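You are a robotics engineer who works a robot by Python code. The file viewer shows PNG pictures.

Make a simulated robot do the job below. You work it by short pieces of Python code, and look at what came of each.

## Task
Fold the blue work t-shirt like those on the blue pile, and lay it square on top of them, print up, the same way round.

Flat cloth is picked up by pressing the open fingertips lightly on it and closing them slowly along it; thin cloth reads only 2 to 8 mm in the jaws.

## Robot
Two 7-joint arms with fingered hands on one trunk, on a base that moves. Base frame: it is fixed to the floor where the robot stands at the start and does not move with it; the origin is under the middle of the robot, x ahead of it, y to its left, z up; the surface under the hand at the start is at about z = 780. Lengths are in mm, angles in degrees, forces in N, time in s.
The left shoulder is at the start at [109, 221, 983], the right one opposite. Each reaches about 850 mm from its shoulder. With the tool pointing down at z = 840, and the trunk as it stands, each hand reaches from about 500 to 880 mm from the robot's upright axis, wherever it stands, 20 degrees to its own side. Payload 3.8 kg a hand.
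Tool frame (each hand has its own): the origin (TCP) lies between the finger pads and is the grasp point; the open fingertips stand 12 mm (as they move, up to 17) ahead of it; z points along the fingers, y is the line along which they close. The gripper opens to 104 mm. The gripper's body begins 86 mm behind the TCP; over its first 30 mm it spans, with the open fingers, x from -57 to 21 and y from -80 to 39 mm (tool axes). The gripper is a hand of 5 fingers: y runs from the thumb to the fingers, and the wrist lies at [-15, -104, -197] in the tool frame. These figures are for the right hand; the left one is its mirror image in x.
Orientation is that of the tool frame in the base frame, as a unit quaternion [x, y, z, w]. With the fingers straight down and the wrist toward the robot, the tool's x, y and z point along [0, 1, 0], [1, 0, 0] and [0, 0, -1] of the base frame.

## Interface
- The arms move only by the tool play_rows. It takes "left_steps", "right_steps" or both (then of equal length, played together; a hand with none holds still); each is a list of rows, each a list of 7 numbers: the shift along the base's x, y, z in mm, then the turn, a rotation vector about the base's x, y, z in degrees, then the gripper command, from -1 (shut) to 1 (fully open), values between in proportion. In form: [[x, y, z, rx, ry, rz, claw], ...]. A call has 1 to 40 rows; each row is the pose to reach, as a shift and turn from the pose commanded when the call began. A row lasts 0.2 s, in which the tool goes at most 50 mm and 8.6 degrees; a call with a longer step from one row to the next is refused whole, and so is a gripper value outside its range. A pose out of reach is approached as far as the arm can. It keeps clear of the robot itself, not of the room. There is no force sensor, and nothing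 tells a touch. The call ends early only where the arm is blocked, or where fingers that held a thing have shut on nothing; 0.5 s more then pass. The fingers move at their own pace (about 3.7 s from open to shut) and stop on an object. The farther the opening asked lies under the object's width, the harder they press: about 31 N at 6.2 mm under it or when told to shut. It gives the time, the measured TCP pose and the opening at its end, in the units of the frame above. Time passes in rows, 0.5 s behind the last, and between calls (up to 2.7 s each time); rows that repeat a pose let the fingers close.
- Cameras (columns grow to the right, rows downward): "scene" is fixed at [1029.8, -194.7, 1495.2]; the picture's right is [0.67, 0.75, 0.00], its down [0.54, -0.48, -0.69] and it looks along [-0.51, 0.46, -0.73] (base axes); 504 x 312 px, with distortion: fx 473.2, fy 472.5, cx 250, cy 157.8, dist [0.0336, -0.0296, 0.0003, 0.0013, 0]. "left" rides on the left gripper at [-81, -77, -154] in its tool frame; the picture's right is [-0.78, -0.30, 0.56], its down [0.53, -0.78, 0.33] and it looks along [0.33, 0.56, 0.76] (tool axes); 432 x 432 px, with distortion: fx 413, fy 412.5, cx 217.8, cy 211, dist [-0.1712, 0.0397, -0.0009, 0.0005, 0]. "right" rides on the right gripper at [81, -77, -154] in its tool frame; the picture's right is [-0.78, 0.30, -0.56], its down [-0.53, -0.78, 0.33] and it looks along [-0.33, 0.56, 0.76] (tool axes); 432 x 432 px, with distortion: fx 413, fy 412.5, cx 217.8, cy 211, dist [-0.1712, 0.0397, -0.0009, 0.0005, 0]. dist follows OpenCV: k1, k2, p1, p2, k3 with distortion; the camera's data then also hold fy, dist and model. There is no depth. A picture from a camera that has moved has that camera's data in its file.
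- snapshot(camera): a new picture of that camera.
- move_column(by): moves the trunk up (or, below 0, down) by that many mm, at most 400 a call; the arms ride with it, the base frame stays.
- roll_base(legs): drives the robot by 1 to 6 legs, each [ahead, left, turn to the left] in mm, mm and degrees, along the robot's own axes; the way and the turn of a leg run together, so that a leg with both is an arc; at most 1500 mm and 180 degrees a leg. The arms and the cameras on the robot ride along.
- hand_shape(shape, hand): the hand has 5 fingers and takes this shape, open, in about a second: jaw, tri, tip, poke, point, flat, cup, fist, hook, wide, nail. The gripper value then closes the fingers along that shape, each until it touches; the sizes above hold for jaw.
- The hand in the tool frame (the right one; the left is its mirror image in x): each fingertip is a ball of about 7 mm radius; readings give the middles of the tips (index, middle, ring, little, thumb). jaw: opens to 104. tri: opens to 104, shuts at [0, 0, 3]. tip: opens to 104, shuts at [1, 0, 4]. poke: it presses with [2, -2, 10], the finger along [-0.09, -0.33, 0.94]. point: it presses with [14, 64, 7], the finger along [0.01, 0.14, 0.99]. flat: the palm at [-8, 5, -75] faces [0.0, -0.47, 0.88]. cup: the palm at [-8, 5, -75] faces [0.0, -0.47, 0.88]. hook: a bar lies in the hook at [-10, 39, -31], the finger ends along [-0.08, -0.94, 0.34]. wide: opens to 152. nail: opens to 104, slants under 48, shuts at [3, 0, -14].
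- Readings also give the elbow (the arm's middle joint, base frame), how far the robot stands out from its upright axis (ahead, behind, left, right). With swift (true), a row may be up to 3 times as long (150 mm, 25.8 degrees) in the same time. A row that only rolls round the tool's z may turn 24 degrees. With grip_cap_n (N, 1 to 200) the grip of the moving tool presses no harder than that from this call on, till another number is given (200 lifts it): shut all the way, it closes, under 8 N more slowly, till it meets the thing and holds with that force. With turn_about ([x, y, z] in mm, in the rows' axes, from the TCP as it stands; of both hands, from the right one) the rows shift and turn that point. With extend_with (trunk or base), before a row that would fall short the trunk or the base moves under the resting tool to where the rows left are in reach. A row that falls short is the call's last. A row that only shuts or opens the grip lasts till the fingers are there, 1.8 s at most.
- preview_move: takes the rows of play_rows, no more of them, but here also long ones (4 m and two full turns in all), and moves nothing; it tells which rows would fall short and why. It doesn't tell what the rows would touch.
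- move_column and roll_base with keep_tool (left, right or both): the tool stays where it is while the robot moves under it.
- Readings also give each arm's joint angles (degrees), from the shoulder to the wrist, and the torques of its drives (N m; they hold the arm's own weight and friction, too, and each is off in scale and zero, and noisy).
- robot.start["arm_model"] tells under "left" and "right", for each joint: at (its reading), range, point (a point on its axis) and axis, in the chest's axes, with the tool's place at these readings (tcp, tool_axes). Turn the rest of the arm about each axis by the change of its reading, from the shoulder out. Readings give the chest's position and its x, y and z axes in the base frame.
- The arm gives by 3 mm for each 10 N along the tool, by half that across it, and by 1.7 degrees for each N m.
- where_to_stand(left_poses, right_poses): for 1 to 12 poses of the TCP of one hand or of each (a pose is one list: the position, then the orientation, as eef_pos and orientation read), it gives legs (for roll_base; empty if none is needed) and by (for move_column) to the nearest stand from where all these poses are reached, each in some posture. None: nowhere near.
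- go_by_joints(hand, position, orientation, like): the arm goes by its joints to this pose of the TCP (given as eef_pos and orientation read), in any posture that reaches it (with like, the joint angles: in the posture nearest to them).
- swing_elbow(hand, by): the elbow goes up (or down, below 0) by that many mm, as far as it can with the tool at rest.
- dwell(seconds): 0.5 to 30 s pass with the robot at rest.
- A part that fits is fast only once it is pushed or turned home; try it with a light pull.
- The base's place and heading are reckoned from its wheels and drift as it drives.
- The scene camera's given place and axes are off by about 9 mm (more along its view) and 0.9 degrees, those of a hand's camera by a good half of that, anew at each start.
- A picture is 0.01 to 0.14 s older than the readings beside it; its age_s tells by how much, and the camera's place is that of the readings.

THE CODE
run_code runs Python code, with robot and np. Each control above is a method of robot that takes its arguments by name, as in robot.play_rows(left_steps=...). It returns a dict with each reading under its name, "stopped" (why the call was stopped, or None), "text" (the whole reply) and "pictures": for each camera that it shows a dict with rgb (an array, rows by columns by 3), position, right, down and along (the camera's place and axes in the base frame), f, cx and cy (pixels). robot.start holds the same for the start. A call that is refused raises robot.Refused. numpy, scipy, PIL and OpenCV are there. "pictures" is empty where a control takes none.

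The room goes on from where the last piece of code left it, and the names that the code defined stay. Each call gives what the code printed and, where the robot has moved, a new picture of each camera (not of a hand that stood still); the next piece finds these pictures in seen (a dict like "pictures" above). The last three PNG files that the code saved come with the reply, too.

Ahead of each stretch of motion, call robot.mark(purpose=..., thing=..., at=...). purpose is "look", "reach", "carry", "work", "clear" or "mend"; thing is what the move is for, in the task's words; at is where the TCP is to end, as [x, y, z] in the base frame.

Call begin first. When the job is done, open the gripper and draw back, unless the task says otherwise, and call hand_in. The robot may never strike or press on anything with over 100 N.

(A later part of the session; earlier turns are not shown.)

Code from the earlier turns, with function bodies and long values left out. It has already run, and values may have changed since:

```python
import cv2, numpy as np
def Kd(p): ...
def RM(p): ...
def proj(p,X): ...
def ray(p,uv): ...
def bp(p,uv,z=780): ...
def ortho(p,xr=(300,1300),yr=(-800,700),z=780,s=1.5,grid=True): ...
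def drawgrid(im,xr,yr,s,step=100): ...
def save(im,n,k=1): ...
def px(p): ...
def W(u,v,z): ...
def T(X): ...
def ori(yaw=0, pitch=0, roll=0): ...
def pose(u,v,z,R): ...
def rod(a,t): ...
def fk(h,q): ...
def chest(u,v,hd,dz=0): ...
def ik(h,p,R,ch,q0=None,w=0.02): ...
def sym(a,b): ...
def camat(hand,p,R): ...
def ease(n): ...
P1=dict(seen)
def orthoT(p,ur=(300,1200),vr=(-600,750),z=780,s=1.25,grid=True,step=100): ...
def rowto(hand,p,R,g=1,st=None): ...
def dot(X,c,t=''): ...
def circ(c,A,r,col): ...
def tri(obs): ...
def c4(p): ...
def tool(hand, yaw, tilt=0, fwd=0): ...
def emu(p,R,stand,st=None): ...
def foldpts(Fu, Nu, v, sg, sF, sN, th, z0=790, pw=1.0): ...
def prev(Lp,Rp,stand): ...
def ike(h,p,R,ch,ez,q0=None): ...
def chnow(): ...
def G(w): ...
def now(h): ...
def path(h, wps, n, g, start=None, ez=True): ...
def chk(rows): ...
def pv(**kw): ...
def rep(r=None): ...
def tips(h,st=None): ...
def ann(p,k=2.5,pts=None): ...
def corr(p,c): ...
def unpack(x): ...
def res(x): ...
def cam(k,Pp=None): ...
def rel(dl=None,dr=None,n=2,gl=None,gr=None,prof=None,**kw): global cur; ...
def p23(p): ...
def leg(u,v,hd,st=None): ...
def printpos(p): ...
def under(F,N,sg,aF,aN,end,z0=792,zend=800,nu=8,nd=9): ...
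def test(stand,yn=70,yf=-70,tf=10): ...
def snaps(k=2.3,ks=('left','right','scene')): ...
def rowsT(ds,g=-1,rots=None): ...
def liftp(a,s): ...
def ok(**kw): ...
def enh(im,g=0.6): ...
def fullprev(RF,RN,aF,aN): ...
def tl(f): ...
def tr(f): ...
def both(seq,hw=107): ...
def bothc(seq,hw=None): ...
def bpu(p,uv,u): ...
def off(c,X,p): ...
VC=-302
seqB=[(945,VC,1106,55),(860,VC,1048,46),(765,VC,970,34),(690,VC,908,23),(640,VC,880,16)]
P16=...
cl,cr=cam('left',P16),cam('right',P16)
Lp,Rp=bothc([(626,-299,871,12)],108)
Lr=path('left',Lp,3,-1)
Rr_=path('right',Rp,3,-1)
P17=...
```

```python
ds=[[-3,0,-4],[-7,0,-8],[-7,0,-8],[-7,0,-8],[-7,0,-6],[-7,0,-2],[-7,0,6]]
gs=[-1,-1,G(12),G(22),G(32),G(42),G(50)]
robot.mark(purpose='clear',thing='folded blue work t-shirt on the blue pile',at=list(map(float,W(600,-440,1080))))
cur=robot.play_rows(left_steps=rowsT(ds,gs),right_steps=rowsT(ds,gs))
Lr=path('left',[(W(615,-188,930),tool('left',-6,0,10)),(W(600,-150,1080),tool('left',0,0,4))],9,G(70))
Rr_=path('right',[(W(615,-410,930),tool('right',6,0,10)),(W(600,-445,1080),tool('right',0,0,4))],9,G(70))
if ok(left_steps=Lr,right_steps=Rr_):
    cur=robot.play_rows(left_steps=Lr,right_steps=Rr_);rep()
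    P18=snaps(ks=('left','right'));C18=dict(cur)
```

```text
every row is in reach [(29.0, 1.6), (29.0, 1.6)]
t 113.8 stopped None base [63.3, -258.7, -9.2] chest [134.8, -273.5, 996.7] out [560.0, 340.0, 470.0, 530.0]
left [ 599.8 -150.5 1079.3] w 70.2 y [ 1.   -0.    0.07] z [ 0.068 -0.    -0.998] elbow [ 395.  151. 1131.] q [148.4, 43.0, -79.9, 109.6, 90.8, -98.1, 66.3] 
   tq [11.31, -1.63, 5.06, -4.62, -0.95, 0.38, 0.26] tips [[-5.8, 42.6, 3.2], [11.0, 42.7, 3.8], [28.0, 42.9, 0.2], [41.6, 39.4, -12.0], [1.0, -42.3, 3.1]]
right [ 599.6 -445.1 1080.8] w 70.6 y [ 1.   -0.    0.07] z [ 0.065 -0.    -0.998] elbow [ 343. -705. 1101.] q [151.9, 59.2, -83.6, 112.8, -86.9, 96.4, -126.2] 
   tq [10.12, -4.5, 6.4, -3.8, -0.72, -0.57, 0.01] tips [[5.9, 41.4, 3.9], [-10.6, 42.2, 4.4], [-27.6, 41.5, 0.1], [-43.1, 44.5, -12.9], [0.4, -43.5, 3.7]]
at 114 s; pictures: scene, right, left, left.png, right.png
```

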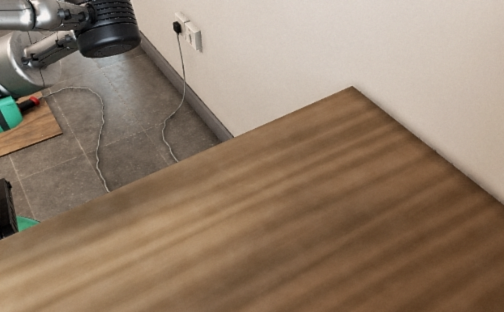

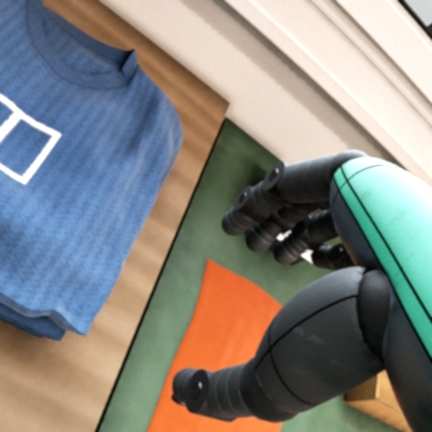

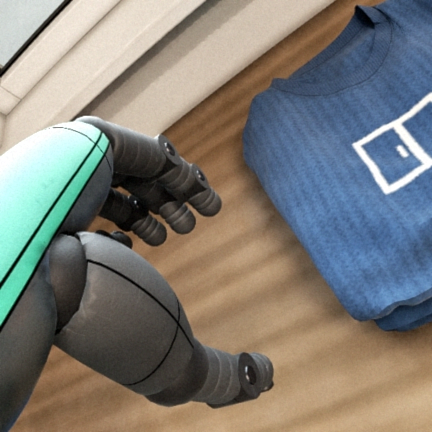

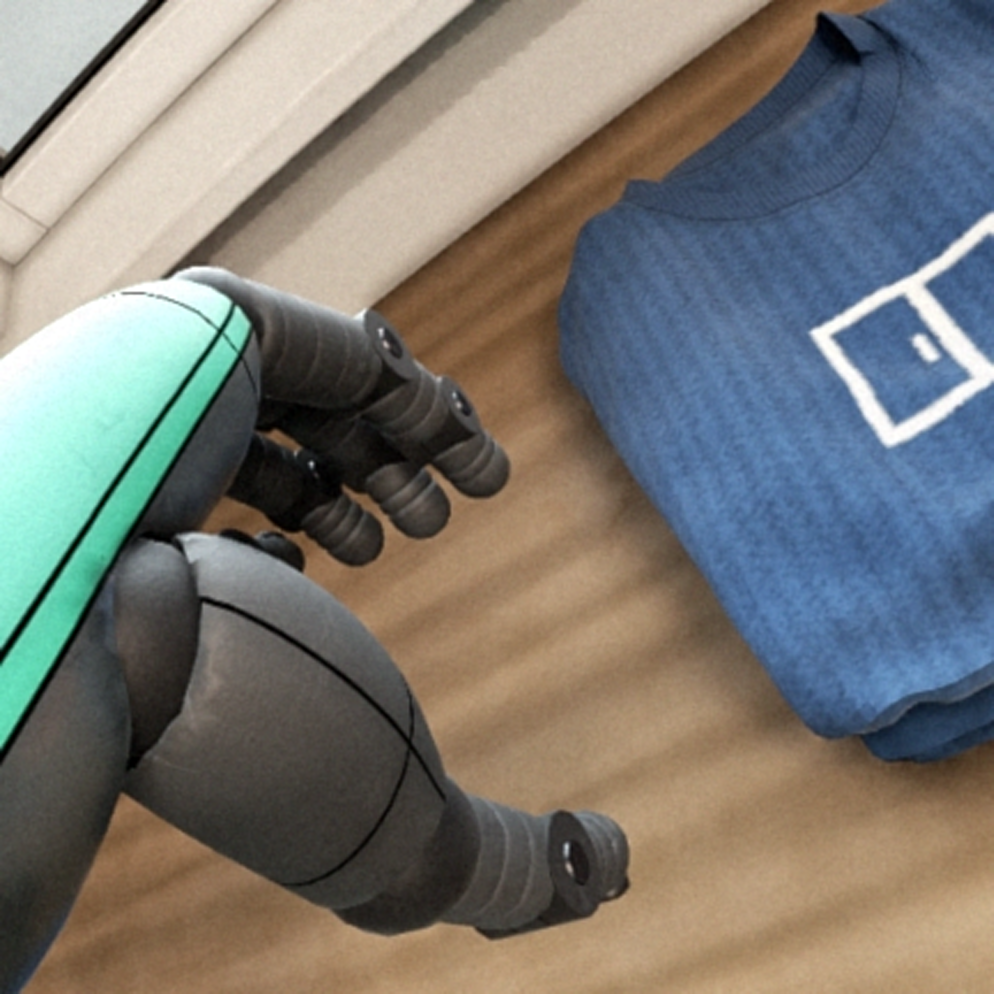

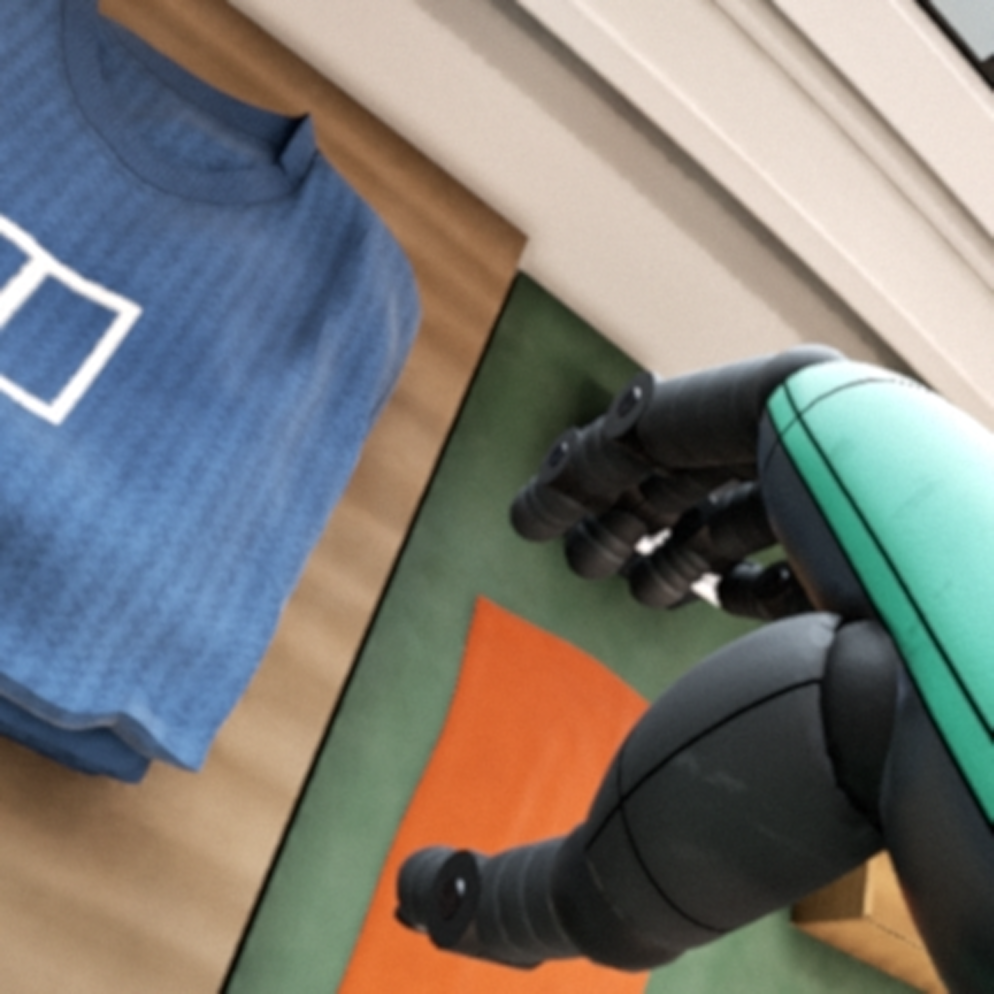

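```python
cl,cr=cam('left',P18),cam('right',P18)
for nm,ob in dict(colR=[[820,11],[308,114]],colL=[[628,181],[100,2]],Tmid=[[912,280],[47,255]]).items():
    X,e=tri([(cl,p23(ob[0])),(cr,p23(ob[1]))]);print(nm,T(X).round(0),e)
l17,r17=cam('left',P17),cam('right',P17)
for nm,ob in dict(BL=[(cl,[890,448]),(l17,[555,301])],TL=[(cl,[809,332]),(l17,[493,211])],BR=[(cr,[58,424]),(r17,[371,250])],TR=[(cr,[143,310]),(r17,[445,170])]).items():
    X,e=tri([(c,p23(p)) for c,p in ob]);print(nm,T(X).round(0),e)
ur,vr,s=(540,1020),(-520,-80),0.5
a=orthoT(cl,ur,vr,z=850,s=s,grid=False);b=orthoT(cr,ur,vr,z=850,s=s,grid=False)
m=a.copy();k=int((vr[1]+292)/s);m[:,k:]=b[:,k:]
m=drawgrid(m,ur,vr,s,50)
pile=np.array([[932,-161],[958,-220],[946,-296],[960,-364],[936,-432],[612,-431],[603,-296],[612,-161]])
cv2.polylines(m,[np.c_[(vr[1]-pile[:,1])/s,(ur[1]-pile[:,0])/s].astype(np.int32)],True,(255,0,0),1)
save(m,'o.png')
save(enh(P18['left']['rgb'][0:350,220:432]),'l.png',3.2);save(enh(P18['right']['rgb'][0:360,0:220]),'r.png',3.2)
```

```text
colR [ 944. -337.  885.] [[-0.0, -0.0], [0.0, 0.0]]
colL [ 977. -199.  837.] [[1.5, 1.7], [1.2, -2.1]]
Tmid [ 776. -284.  869.] [[-1.0, -1.4], [-0.9, 1.4]]
BL [ 711. -236.  867.] [[0.3, -0.3], [-0.5, 0.5]]
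TL [ 792. -235.  856.] [[0.1, -0.1], [-0.1, 0.1]]
BR [ 712. -330.  869.] [[-0.5, -0.4], [0.7, 0.8]]
TR [ 792. -329.  857.] [[-0.5, -0.4], [0.7, 0.8]]
at 114 s; pictures: o.png, l.png, r.png
```

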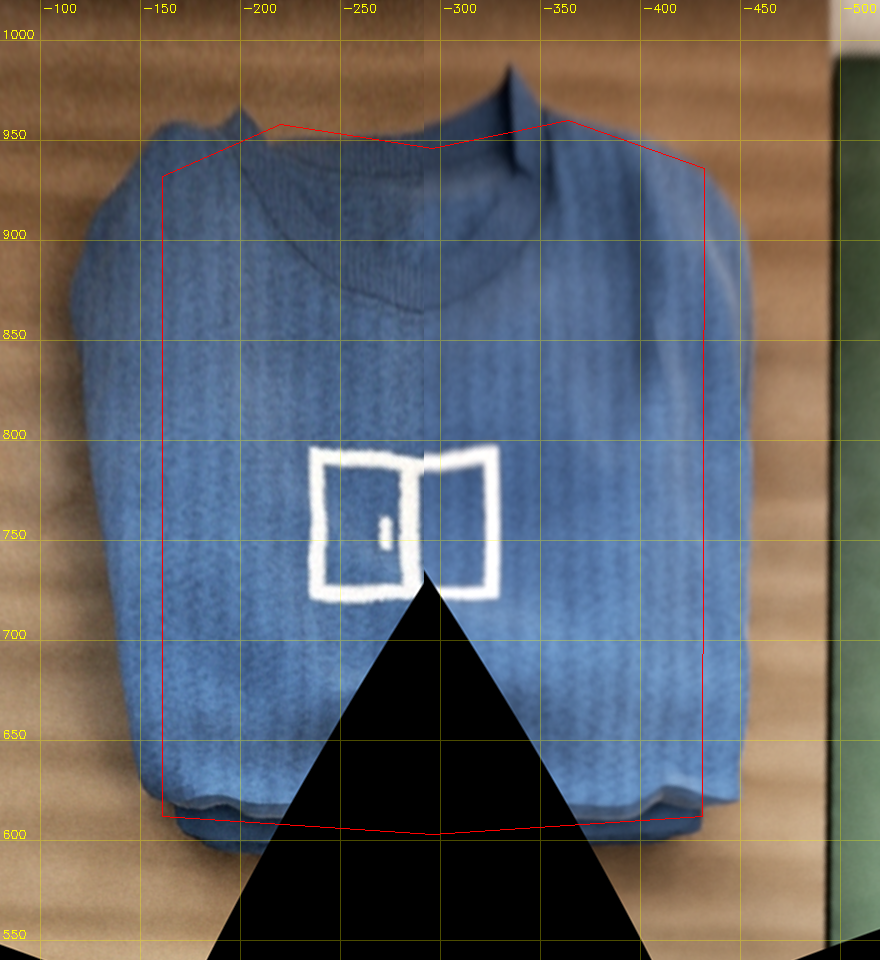

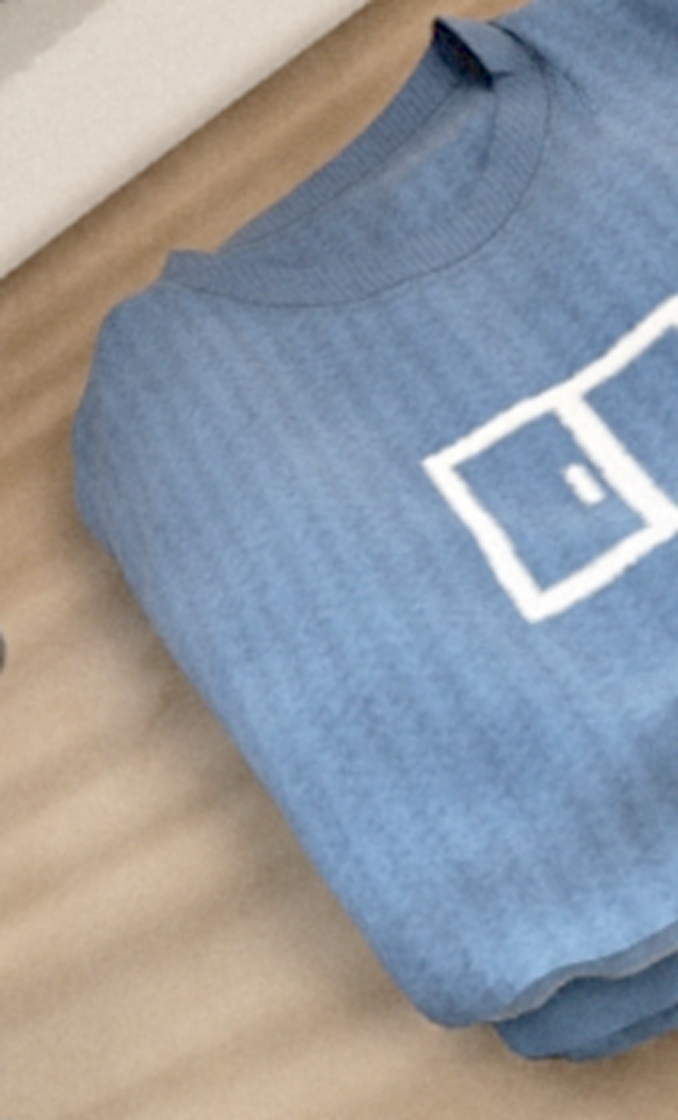

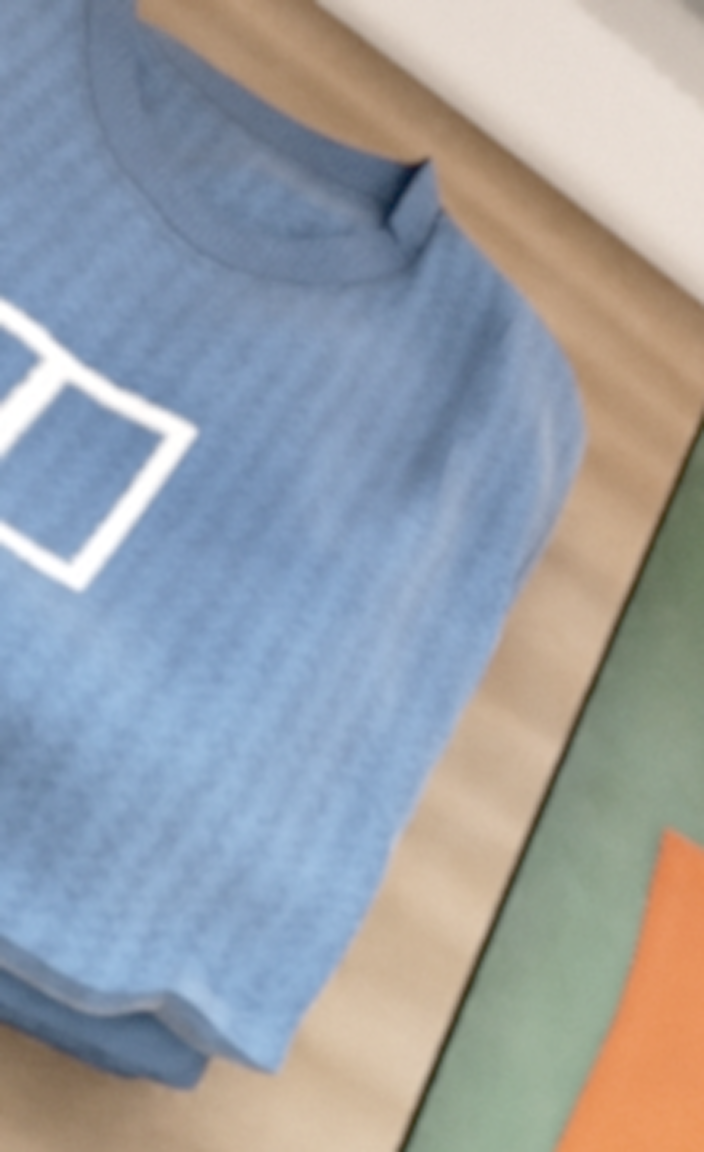

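```python
def tl(f):return tool('left',-13,-4,f)
def tr(f):return tool('right',13,-4,f)
VL,VR,UG=-241,-384,651
for h,R,v in(('left',tl(1),VL),('right',tr(1),VR)):
    m=1 if h=='right' else -1
    print(h,'cam',(T(R.apply([81*m,-77,-154]))+[UG,v,850]).round(0))
Lr=path('left',[(W(640,VL+12,950),tl(2)),(W(UG,VL,885),tl(1))],9,G(35))
Rr_=path('right',[(W(640,VR-8,950),tr(2)),(W(UG,VR,885),tr(1))],9,G(35))
# whole mend previewed first
hw=(VL-VR)/2;vc=(VL+VR)/2
seq=[(640,vc,950,2),(UG,vc,850,1),(700,vc,905,10),(800,vc,1010,32),(900,vc,1110,50),(995,vc,1175,60),(995,vc,1083,58),(860,vc,1020,44),(650,vc,868,10)]
Lp,Rp=bothc(seq,hw)
t=robot.preview_move(left_steps=[rowto('left',*x) for x in Lp],right_steps=[rowto('right',*x) for x in Rp])['text'];print(t[:600])
if t.startswith('every') and ok(left_steps=Lr,right_steps=Rr_):
    robot.mark(purpose='mend',thing='blue work t-shirt: side folds lie too wide',at=list(map(float,W(UG,VR,850))))
    cur=robot.play_rows(left_steps=Lr,right_steps=Rr_);rep()
    P19=snaps(ks=('left','right'));C19=dict(cur)
```

```text
left cam [ 558. -291. 1008.]
right cam [ 558. -334. 1008.]
every row is in reach
left fingertips at the last pose, as now bent (base frame): [[640.0, -364.0, 872.0], [646.0, -348.0, 870.0], [653.0, -332.0, 873.0], [654.0, -317.0, 883.0], [564.0, -328.0, 858.0]]
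right fingertips at the last pose, as now bent (base frame): [[622.0, -476.0, 871.0], [623.0, -493.0, 870.0], [623.0, -510.0, 873.0], [624.0, -526.0, 885.0], [539.0, -486.0, 857.0]]
every row is in reach [(30.0, 2.6), (29.0, 2.7)]
t 116.1 stopped None base [63.3, -258.8, -9.2] chest [134.9, -274.0, 997.5] out [610.0, 340.0, 430.0, 530.0]
left [ 651.2 -240.7  883.9] w 34.2 y [ 0.98 -0.22  0.01] z [-0.002 -0.073 -0.997] elbow [ 453.  125. 1062.] q [128.8, 36.9, -92.8, 114.4, 73.1, -72.9, 70.7] 
   tq [14.31, 0.71, 7.11, -2.77, -0.86, 0.49, 0.25] tips [[-5.9, 24.1, 4.1], [10.3, 25.6, 3.1], [27.8, 26.1, -0.1], [42.4, 27.1, -12.1], [-0.1, -24.9, 3.5]]
right [ 651.7 -384.6  883.6] w 34.6 y [0.97 0.22 0.02] z [ 0.004  0.07  -0.998] elbow [ 373. -710. 1040.] q [131.1, 60.9, -95.5, 122.3, -102.3, 68.0, -125.8] 
   tq [11.6, -1.46, 8.08, -2.14, -0.62, -0.72, 0.09] tips [[5.8, 24.1, 4.0], [-10.7, 23.9, 4.2], [-26.9, 24.7, -0.3], [-41.4, 27.2, -12.3], [0.1, -25.1, 2.8]]
at 116 s; pictures: scene, right, left, left.png, right.png
```

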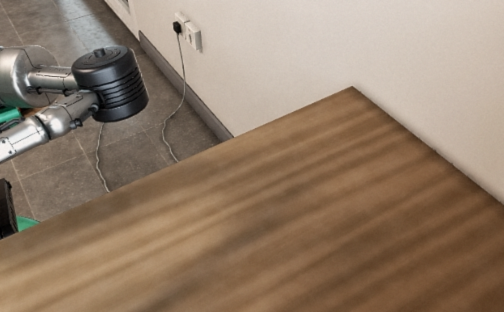

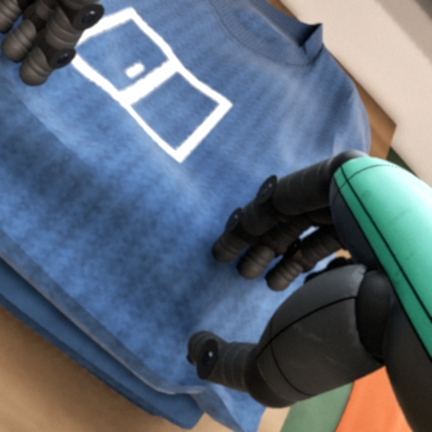

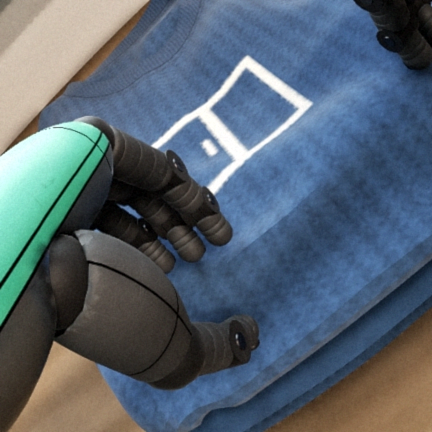

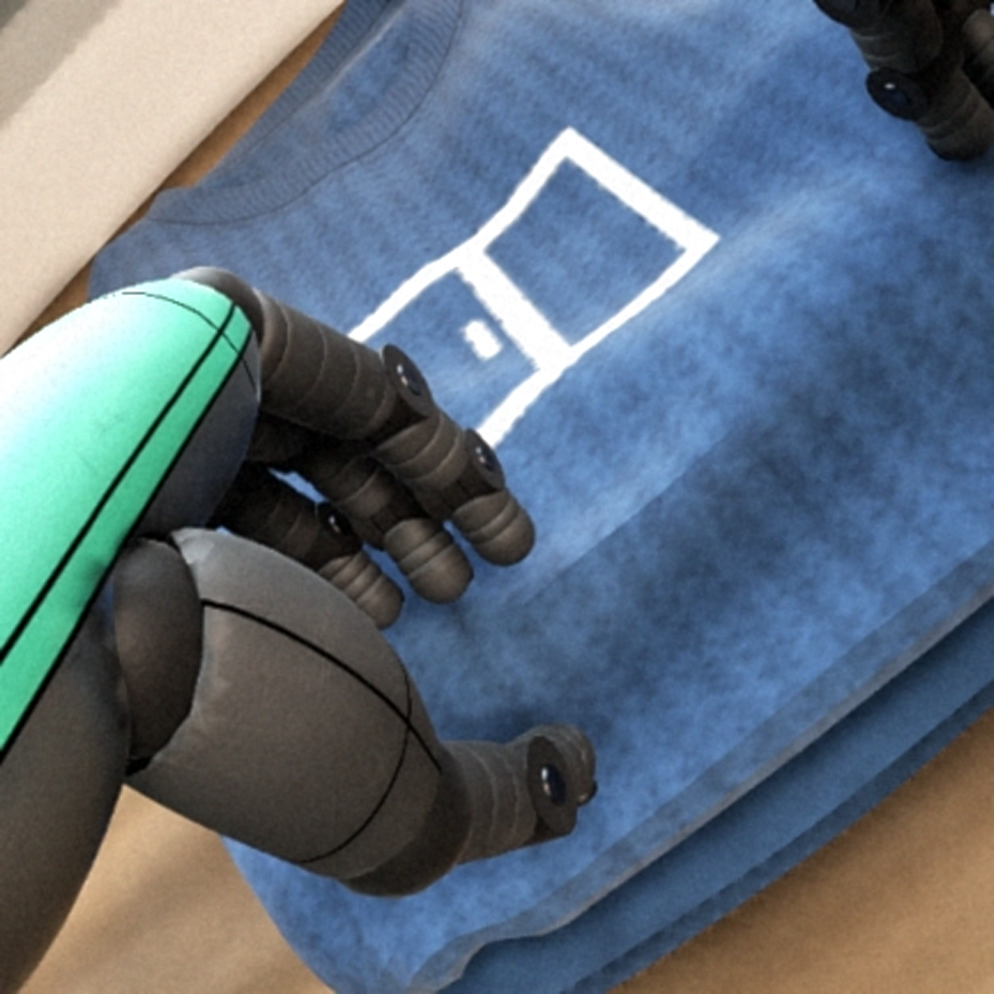

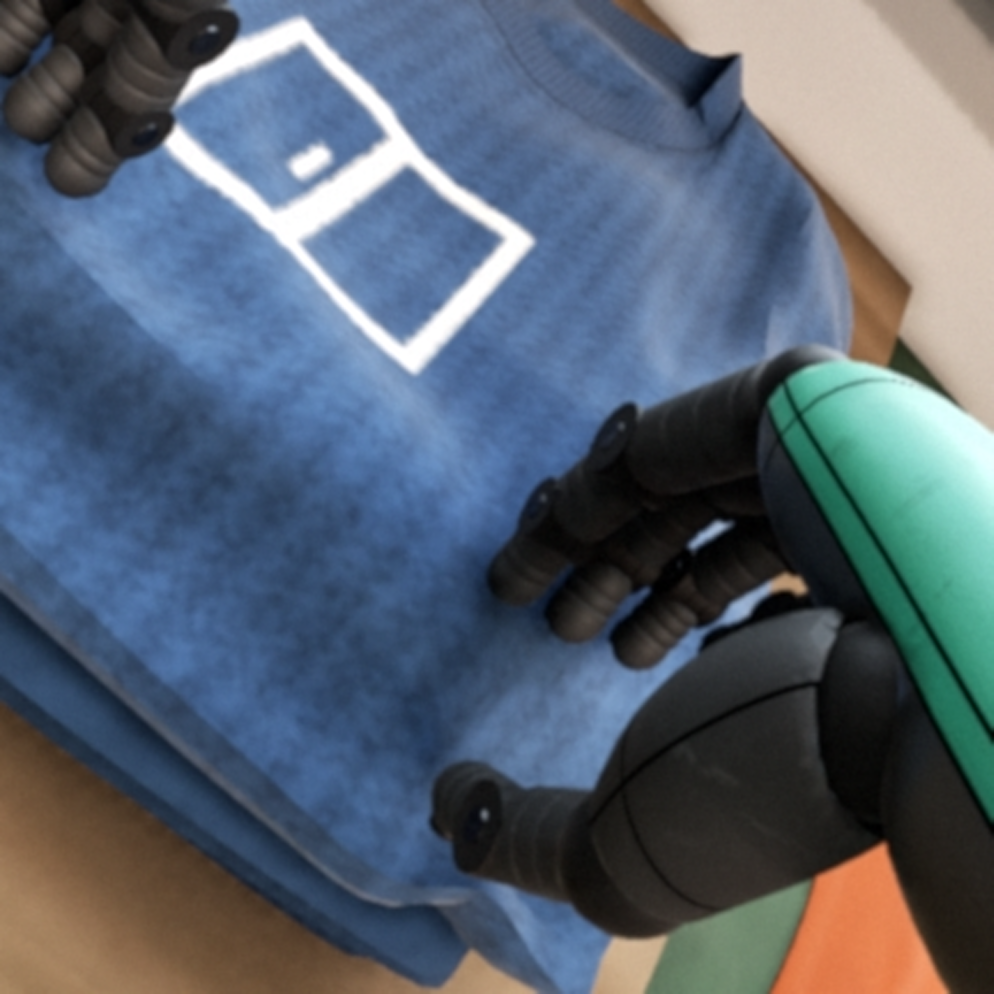

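```python
cl,cr=cam('left',P19),cam('right',P19)
for z in(845,855):print(z,T(bp(cl,p23([[560,925],[750,790],[990,605]]),z)).round(0)[:,:2].tolist(),T(bp(cr,p23([[0,590],[200,770],[375,903]]),z)).round(0)[:,:2].tolist())
print(T(tips('left')).round(0).tolist(),T(tips('right')).round(0).tolist())
Lr=path('left',[(W(UG,VL,853),tl(1))],4,G(35));Rr_=path('right',[(W(UG,VR,853),tr(1))],4,G(35))
cur=robot.play_rows(left_steps=Lr,right_steps=Rr_);rep()
```

```text
845 [[611.0, -206.0], [609.0, -257.0], [607.0, -317.0]] [[612.0, -296.0], [611.0, -350.0], [611.0, -397.0]]
855 [[608.0, -210.0], [607.0, -258.0], [605.0, -316.0]] [[609.0, -298.0], [608.0, -349.0], [609.0, -394.0]]
[[673.0, -252.0, 881.0], [678.0, -237.0, 880.0], [683.0, -219.0, 882.0], [687.0, -205.0, 893.0], [627.0, -236.0, 880.0]] [[674.0, -373.0, 880.0], [677.0, -389.0, 879.0], [682.0, -405.0, 883.0], [688.0, -420.0, 894.0], [627.0, -390.0, 880.0]]
t 117.4 stopped None base [63.3, -258.7, -9.2] chest [134.0, -273.3, 997.7] out [610.0, 340.0, 430.0, 530.0]
left [ 650.8 -241.   855.3] w 34.2 y [ 0.98 -0.22  0.02] z [ 0.002 -0.072 -0.997] elbow [ 456.  125. 1048.] q [125.8, 37.1, -94.6, 115.8, 68.6, -71.2, 72.8] 
   tq [13.18, -0.5, 5.98, -2.11, -0.4, 0.2, 0.23] tips [[-5.9, 24.1, 4.1], [10.3, 25.6, 3.1], [27.8, 26.1, -0.1], [42.4, 27.1, -12.1], [-0.1, -24.9, 3.5]]
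right [ 651.1 -383.2  859. ] w 35.3 y [0.97 0.22 0.03] z [ 0.013  0.073 -0.997] elbow [ 373. -712. 1031.] q [128.1, 61.6, -96.9, 124.1, -106.9, 65.5, -123.7] 
   tq [7.57, -1.92, 4.43, -0.29, 0.11, 0.2, 0.02] tips [[5.8, 24.1, 4.0], [-10.7, 23.9, 4.2], [-26.9, 24.7, -0.3], [-41.4, 27.2, -12.3], [0.1, -25.1, 2.8]]
at 118 s; pictures: scene, right, left
```

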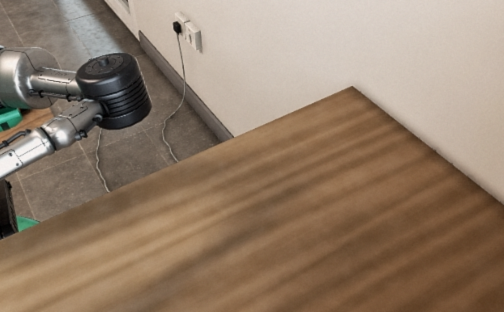

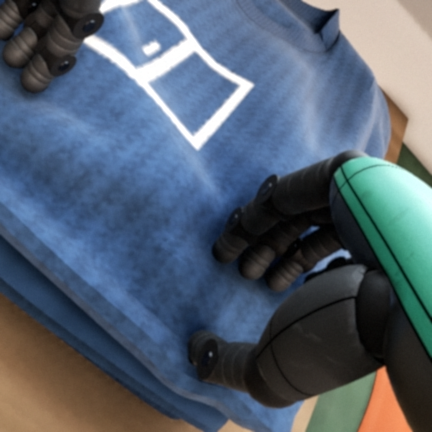

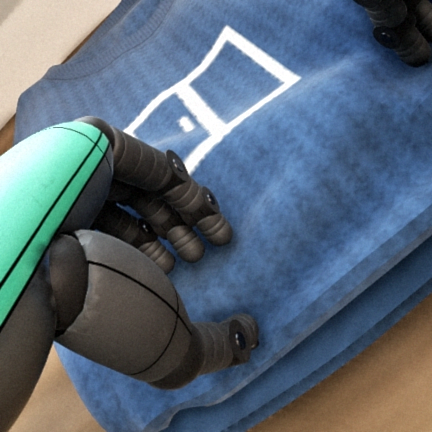

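```python
gs=[G(35)]+list(np.linspace(G(35),-1,7)[1:])+[-1]
rel((0,0,-1.5),(0,0,2.0),len(gs),gs,gs,prof=np.ones(len(gs)));rep()
P20=snaps(ks=('left','right'))
```

```text
t 120.0 stopped None base [63.3, -258.8, -9.2] chest [134.4, -273.8, 997.4] out [600.0, 340.0, 430.0, 530.0]
left [ 651.5 -241.3  854.3] w 4.3 y [ 0.98 -0.22  0.02] z [ 0.005 -0.072 -0.997] elbow [ 457.  126. 1048.] q [125.7, 37.2, -94.6, 115.9, 68.4, -71.1, 72.8] 
   tq [12.44, 0.01, 5.5, -2.1, -0.14, -0.09, 0.2] tips [[-10.5, 9.7, 3.8], [11.3, 9.7, 3.0], [26.3, 5.4, -1.9], [42.6, 7.8, -12.2], [0.0, 4.4, -2.6]]
right [ 651.  -384.1  858.4] w 4.7 y [0.97 0.22 0.02] z [ 0.009  0.074 -0.997] elbow [ 373. -712. 1031.] q [128.2, 61.5, -96.9, 123.9, -106.6, 65.7, -123.8] 
   tq [8.55, -2.68, 5.74, -0.63, -0.03, -0.44, 0.05] tips [[9.2, 9.0, 4.1], [-12.5, 8.8, 2.5], [-27.3, 4.6, 1.2], [-42.9, 6.3, -11.5], [0.2, 0.7, -2.5]]
at 121 s; pictures: scene, right, left, left.png, right.png
```

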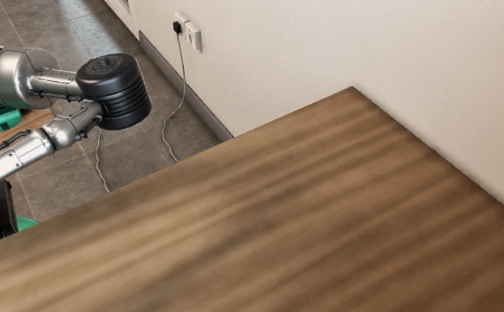

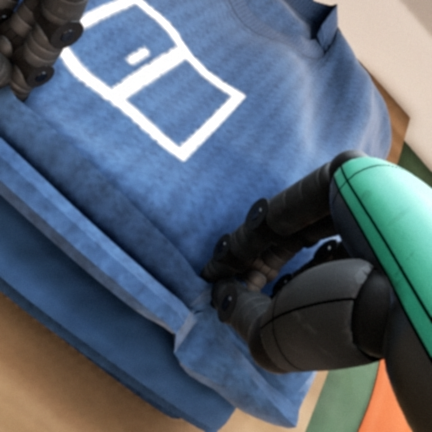

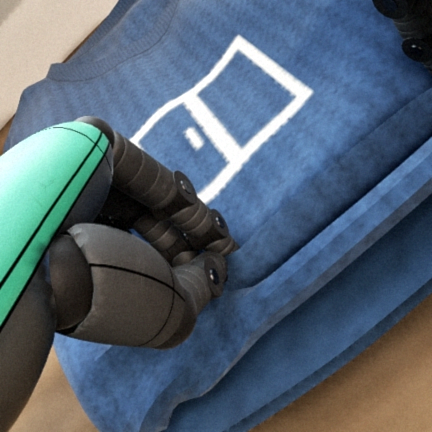

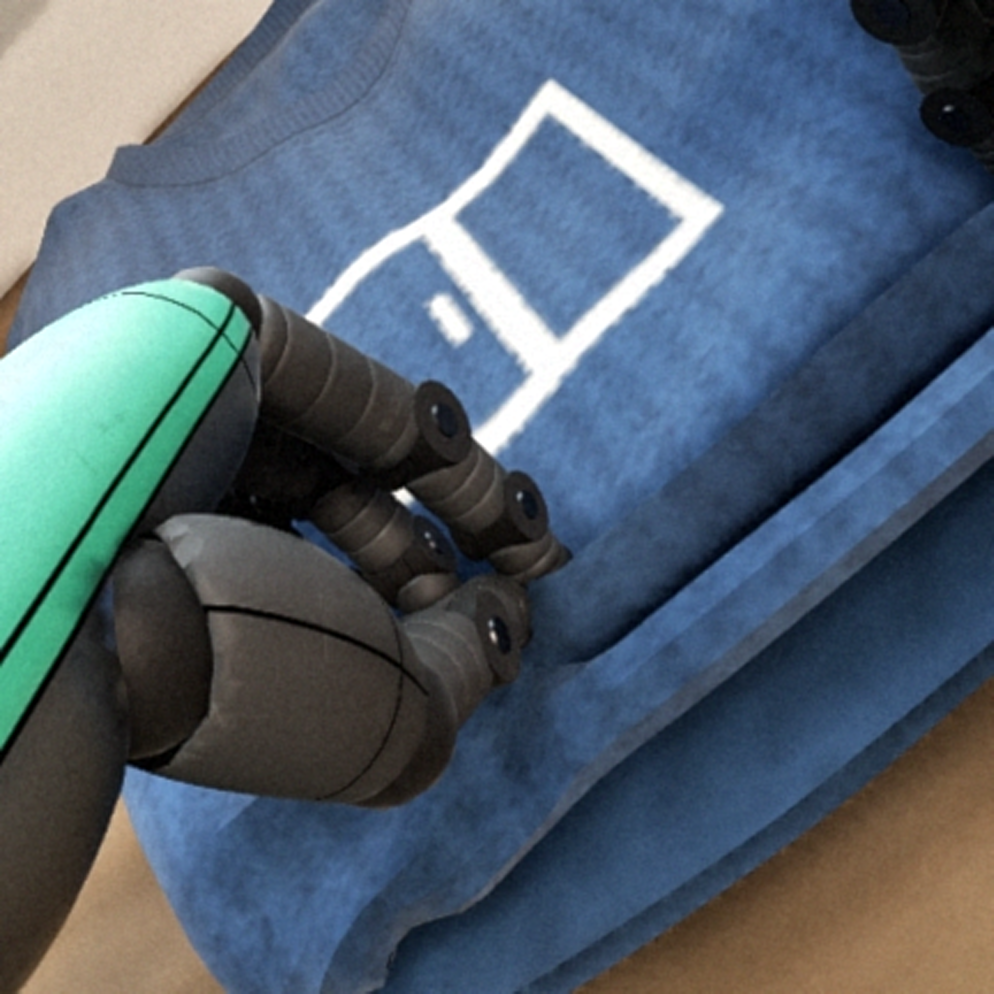

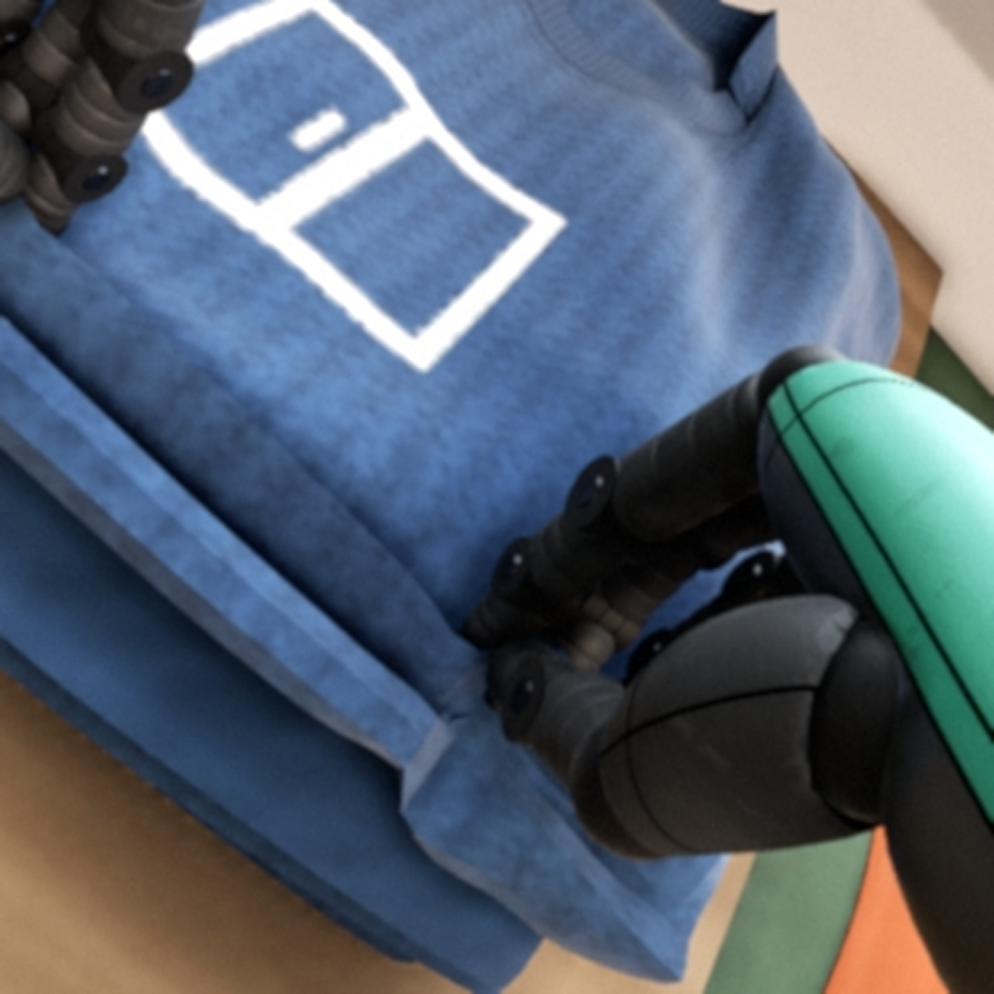

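```python
HW=71.5;vc=(VL+VR)/2
Lp,Rp=bothc([(670,vc,890,3),(725,vc,950,10)])
Lr=path('left',Lp,7,-1,start=(W(UG,VL,851.5),tl(1)));Rr_=path('right',Rp,7,-1,start=(W(UG,VR,855),tr(1)))
if ok(left_steps=Lr,right_steps=Rr_):
    cur=robot.play_rows(left_steps=Lr,right_steps=Rr_);rep()
    P21=snaps(ks=('left','right'))
```

```text
every row is in reach [(22.0, 1.9), (21.0, 1.8)]
t 124.0 stopped None base [63.3, -258.8, -9.2] chest [135.2, -273.9, 996.6] out [670.0, 340.0, 420.0, 510.0]
left [ 725.1 -240.6  951.2] w 2.2 y [ 0.96 -0.21  0.18] z [ 0.156 -0.107 -0.982] elbow [ 458.  110. 1072.] q [130.5, 33.7, -89.5, 102.1, 70.1, -69.8, 63.2] 
   tq [15.42, 1.01, 7.18, -3.36, -0.92, 0.49, 0.19] tips [[-6.6, 13.3, 4.3], [12.3, 9.0, 2.6], [26.3, 5.4, -1.9], [42.6, 5.0, -12.3], [1.7, 5.7, -3.6]]
right [ 725.2 -383.3  950.7] w 0.0 y [0.96 0.21 0.17] z [ 0.151  0.107 -0.983] elbow [ 394. -690. 1056.] q [133.1, 54.5, -92.6, 108.8, -102.9, 64.3, -131.3] 
   tq [12.4, -2.31, 8.0, -2.89, -0.71, -0.79, 0.06] tips [[7.7, 9.1, 4.8], [-11.8, 7.1, 3.8], [-28.1, 0.3, 0.4], [-42.6, 3.2, -11.4], [-0.1, 0.6, -1.0]]
at 124 s; pictures: scene, right, left, left.png, right.png
```

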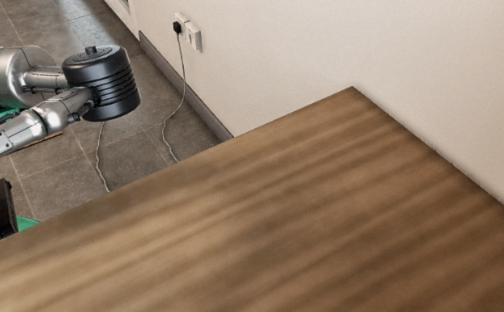

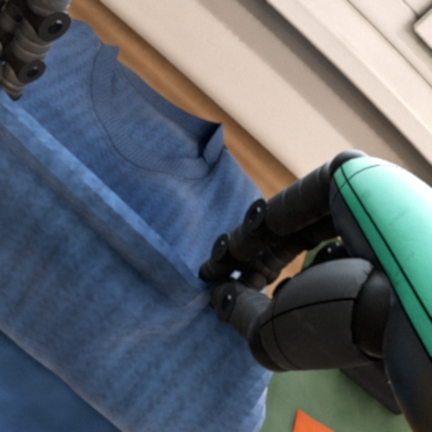

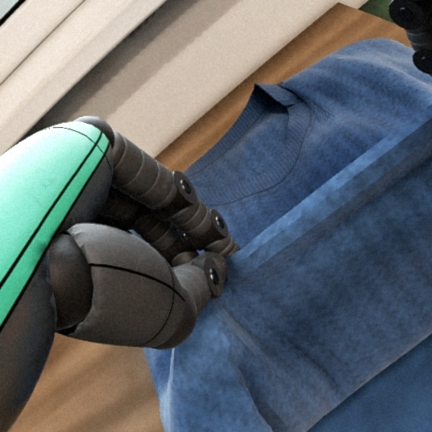

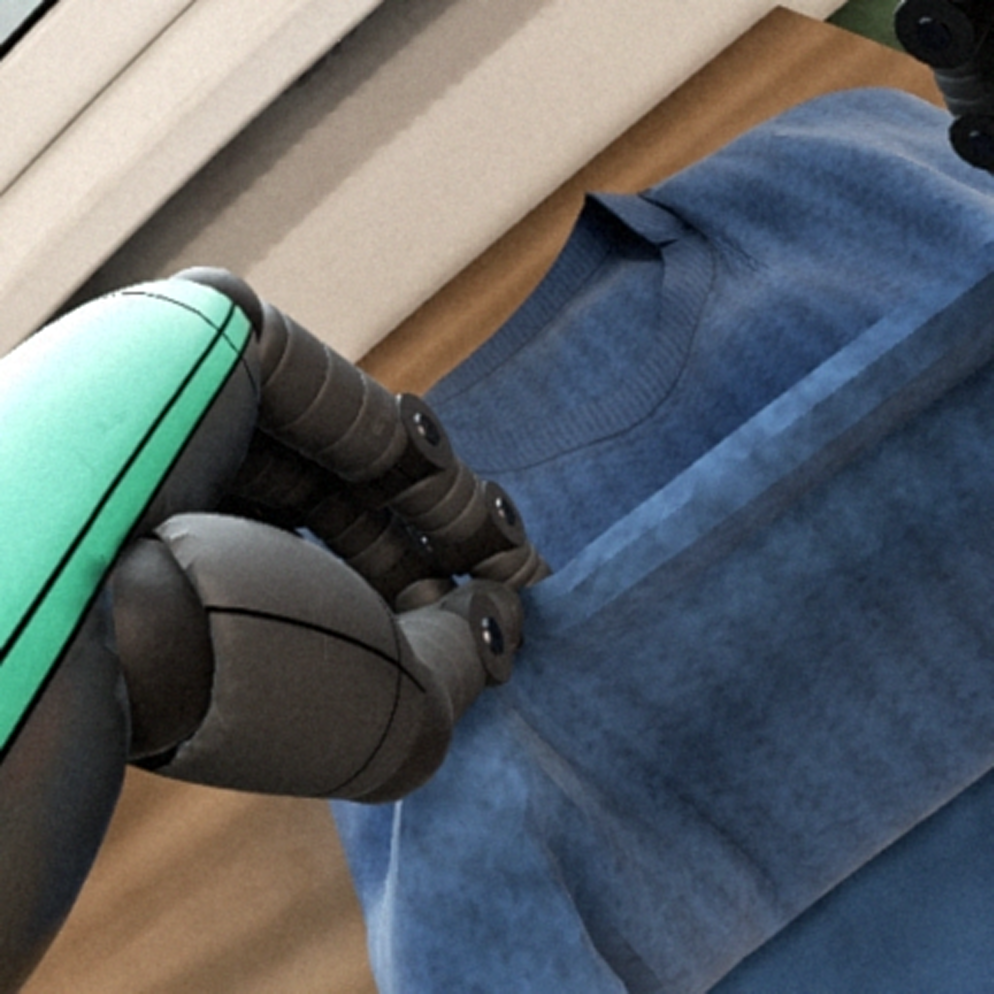

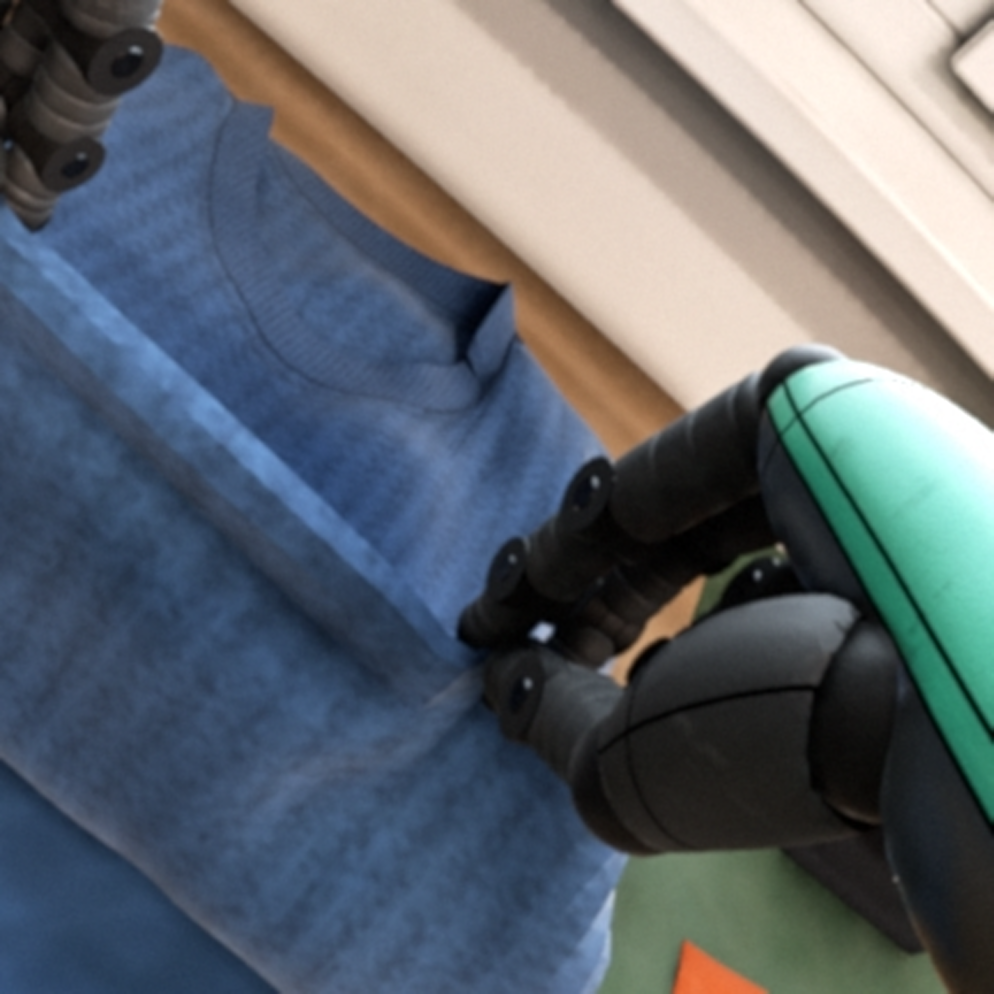

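```python
cl,cr=cam('left',P21),cam('right',P21)
for z in(842,850,860):print(z,T(bp(cl,p23([[715,990],[860,865],[990,772]]),z)).round(0)[:,:2].tolist(),T(bp(cr,p23([[0,757],[130,870],[275,990]]),z)).round(0)[:,:2].tolist())
X,e=tri([(cl,p23([585,192])),(cr,p23([513,283]))]);print('collar R',T(X).round(0),e)
print('collar L',T(bp(cr,p23([[274,108]]),845)).round(0))
save(enh(P21['left']['rgb'][130:432,120:432],0.7),'l.png',3.2);save(enh(P21['right']['rgb'][60:432,0:300],0.7),'r.png',3)
```

```text
842 [[679.0, -213.0], [684.0, -262.0], [683.0, -302.0]] [[687.0, -310.0], [685.0, -353.0], [682.0, -402.0]]
850 [[677.0, -215.0], [681.0, -263.0], [680.0, -302.0]] [[684.0, -311.0], [682.0, -353.0], [679.0, -400.0]]
860 [[674.0, -218.0], [678.0, -264.0], [677.0, -301.0]] [[681.0, -311.0], [679.0, -352.0], [677.0, -397.0]]
collar R [ 905. -331.  902.] [[-0.7, -0.8], [-0.6, 0.9]]
collar L [[ 972. -196.  845.]]
at 124 s; pictures: l.png, r.png
```

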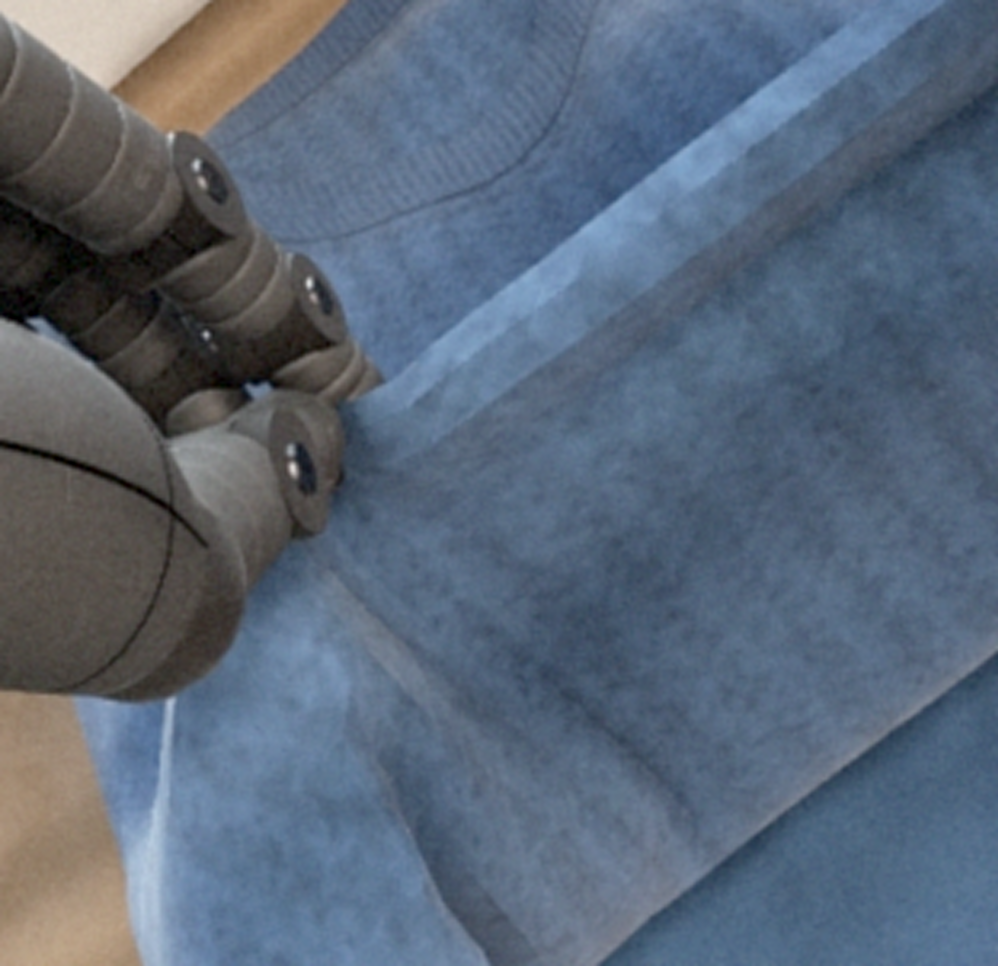

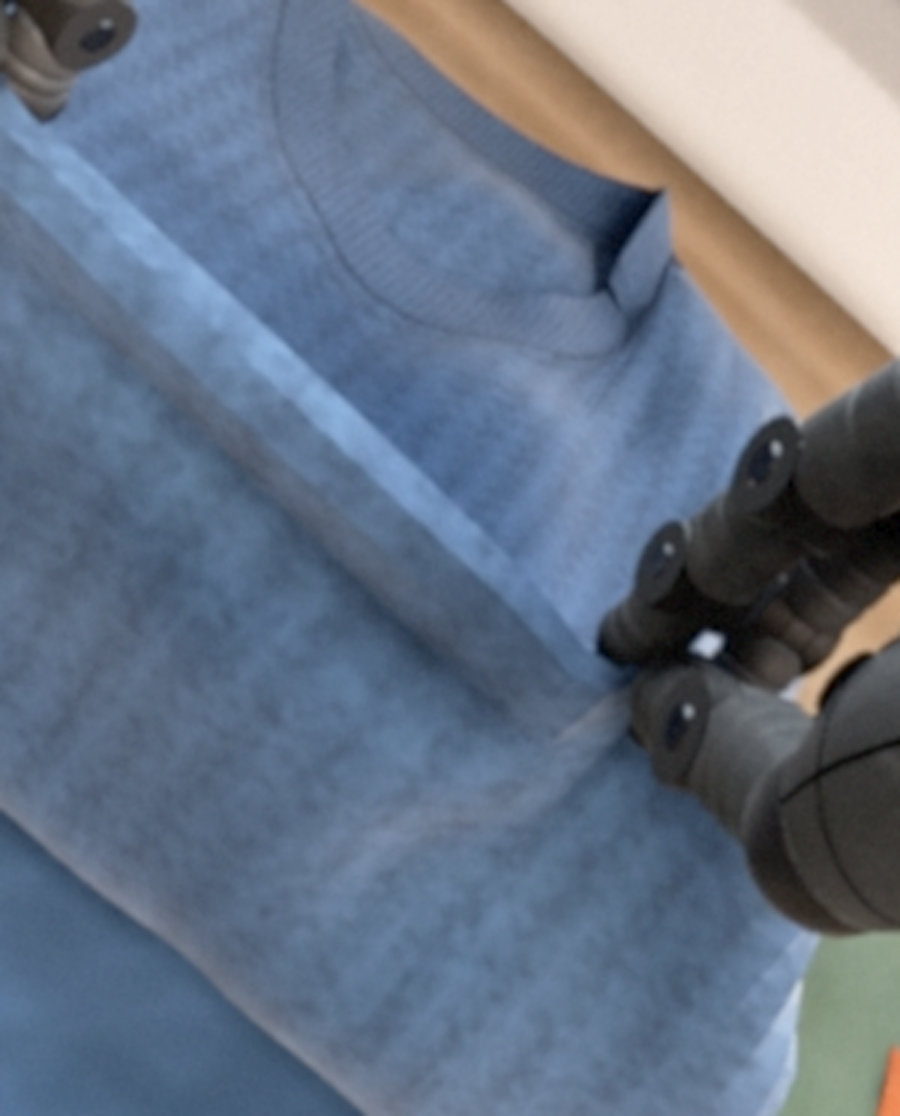

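```python
ims=[orthoT(cam('right',p),(580,1000),(-480,-180),z=858,s=0.8,step=50) for p in(P18,P19,P20,P21)]
save(np.hstack(ims),'a.png')
ims=[orthoT(cam('left',p),(580,1000),(-420,-120),z=858,s=0.8,step=50) for p in(P18,P19,P20,P21)]
save(np.hstack(ims),'b.png')
```

```text
at 124 s; pictures: a.png, b.png
```

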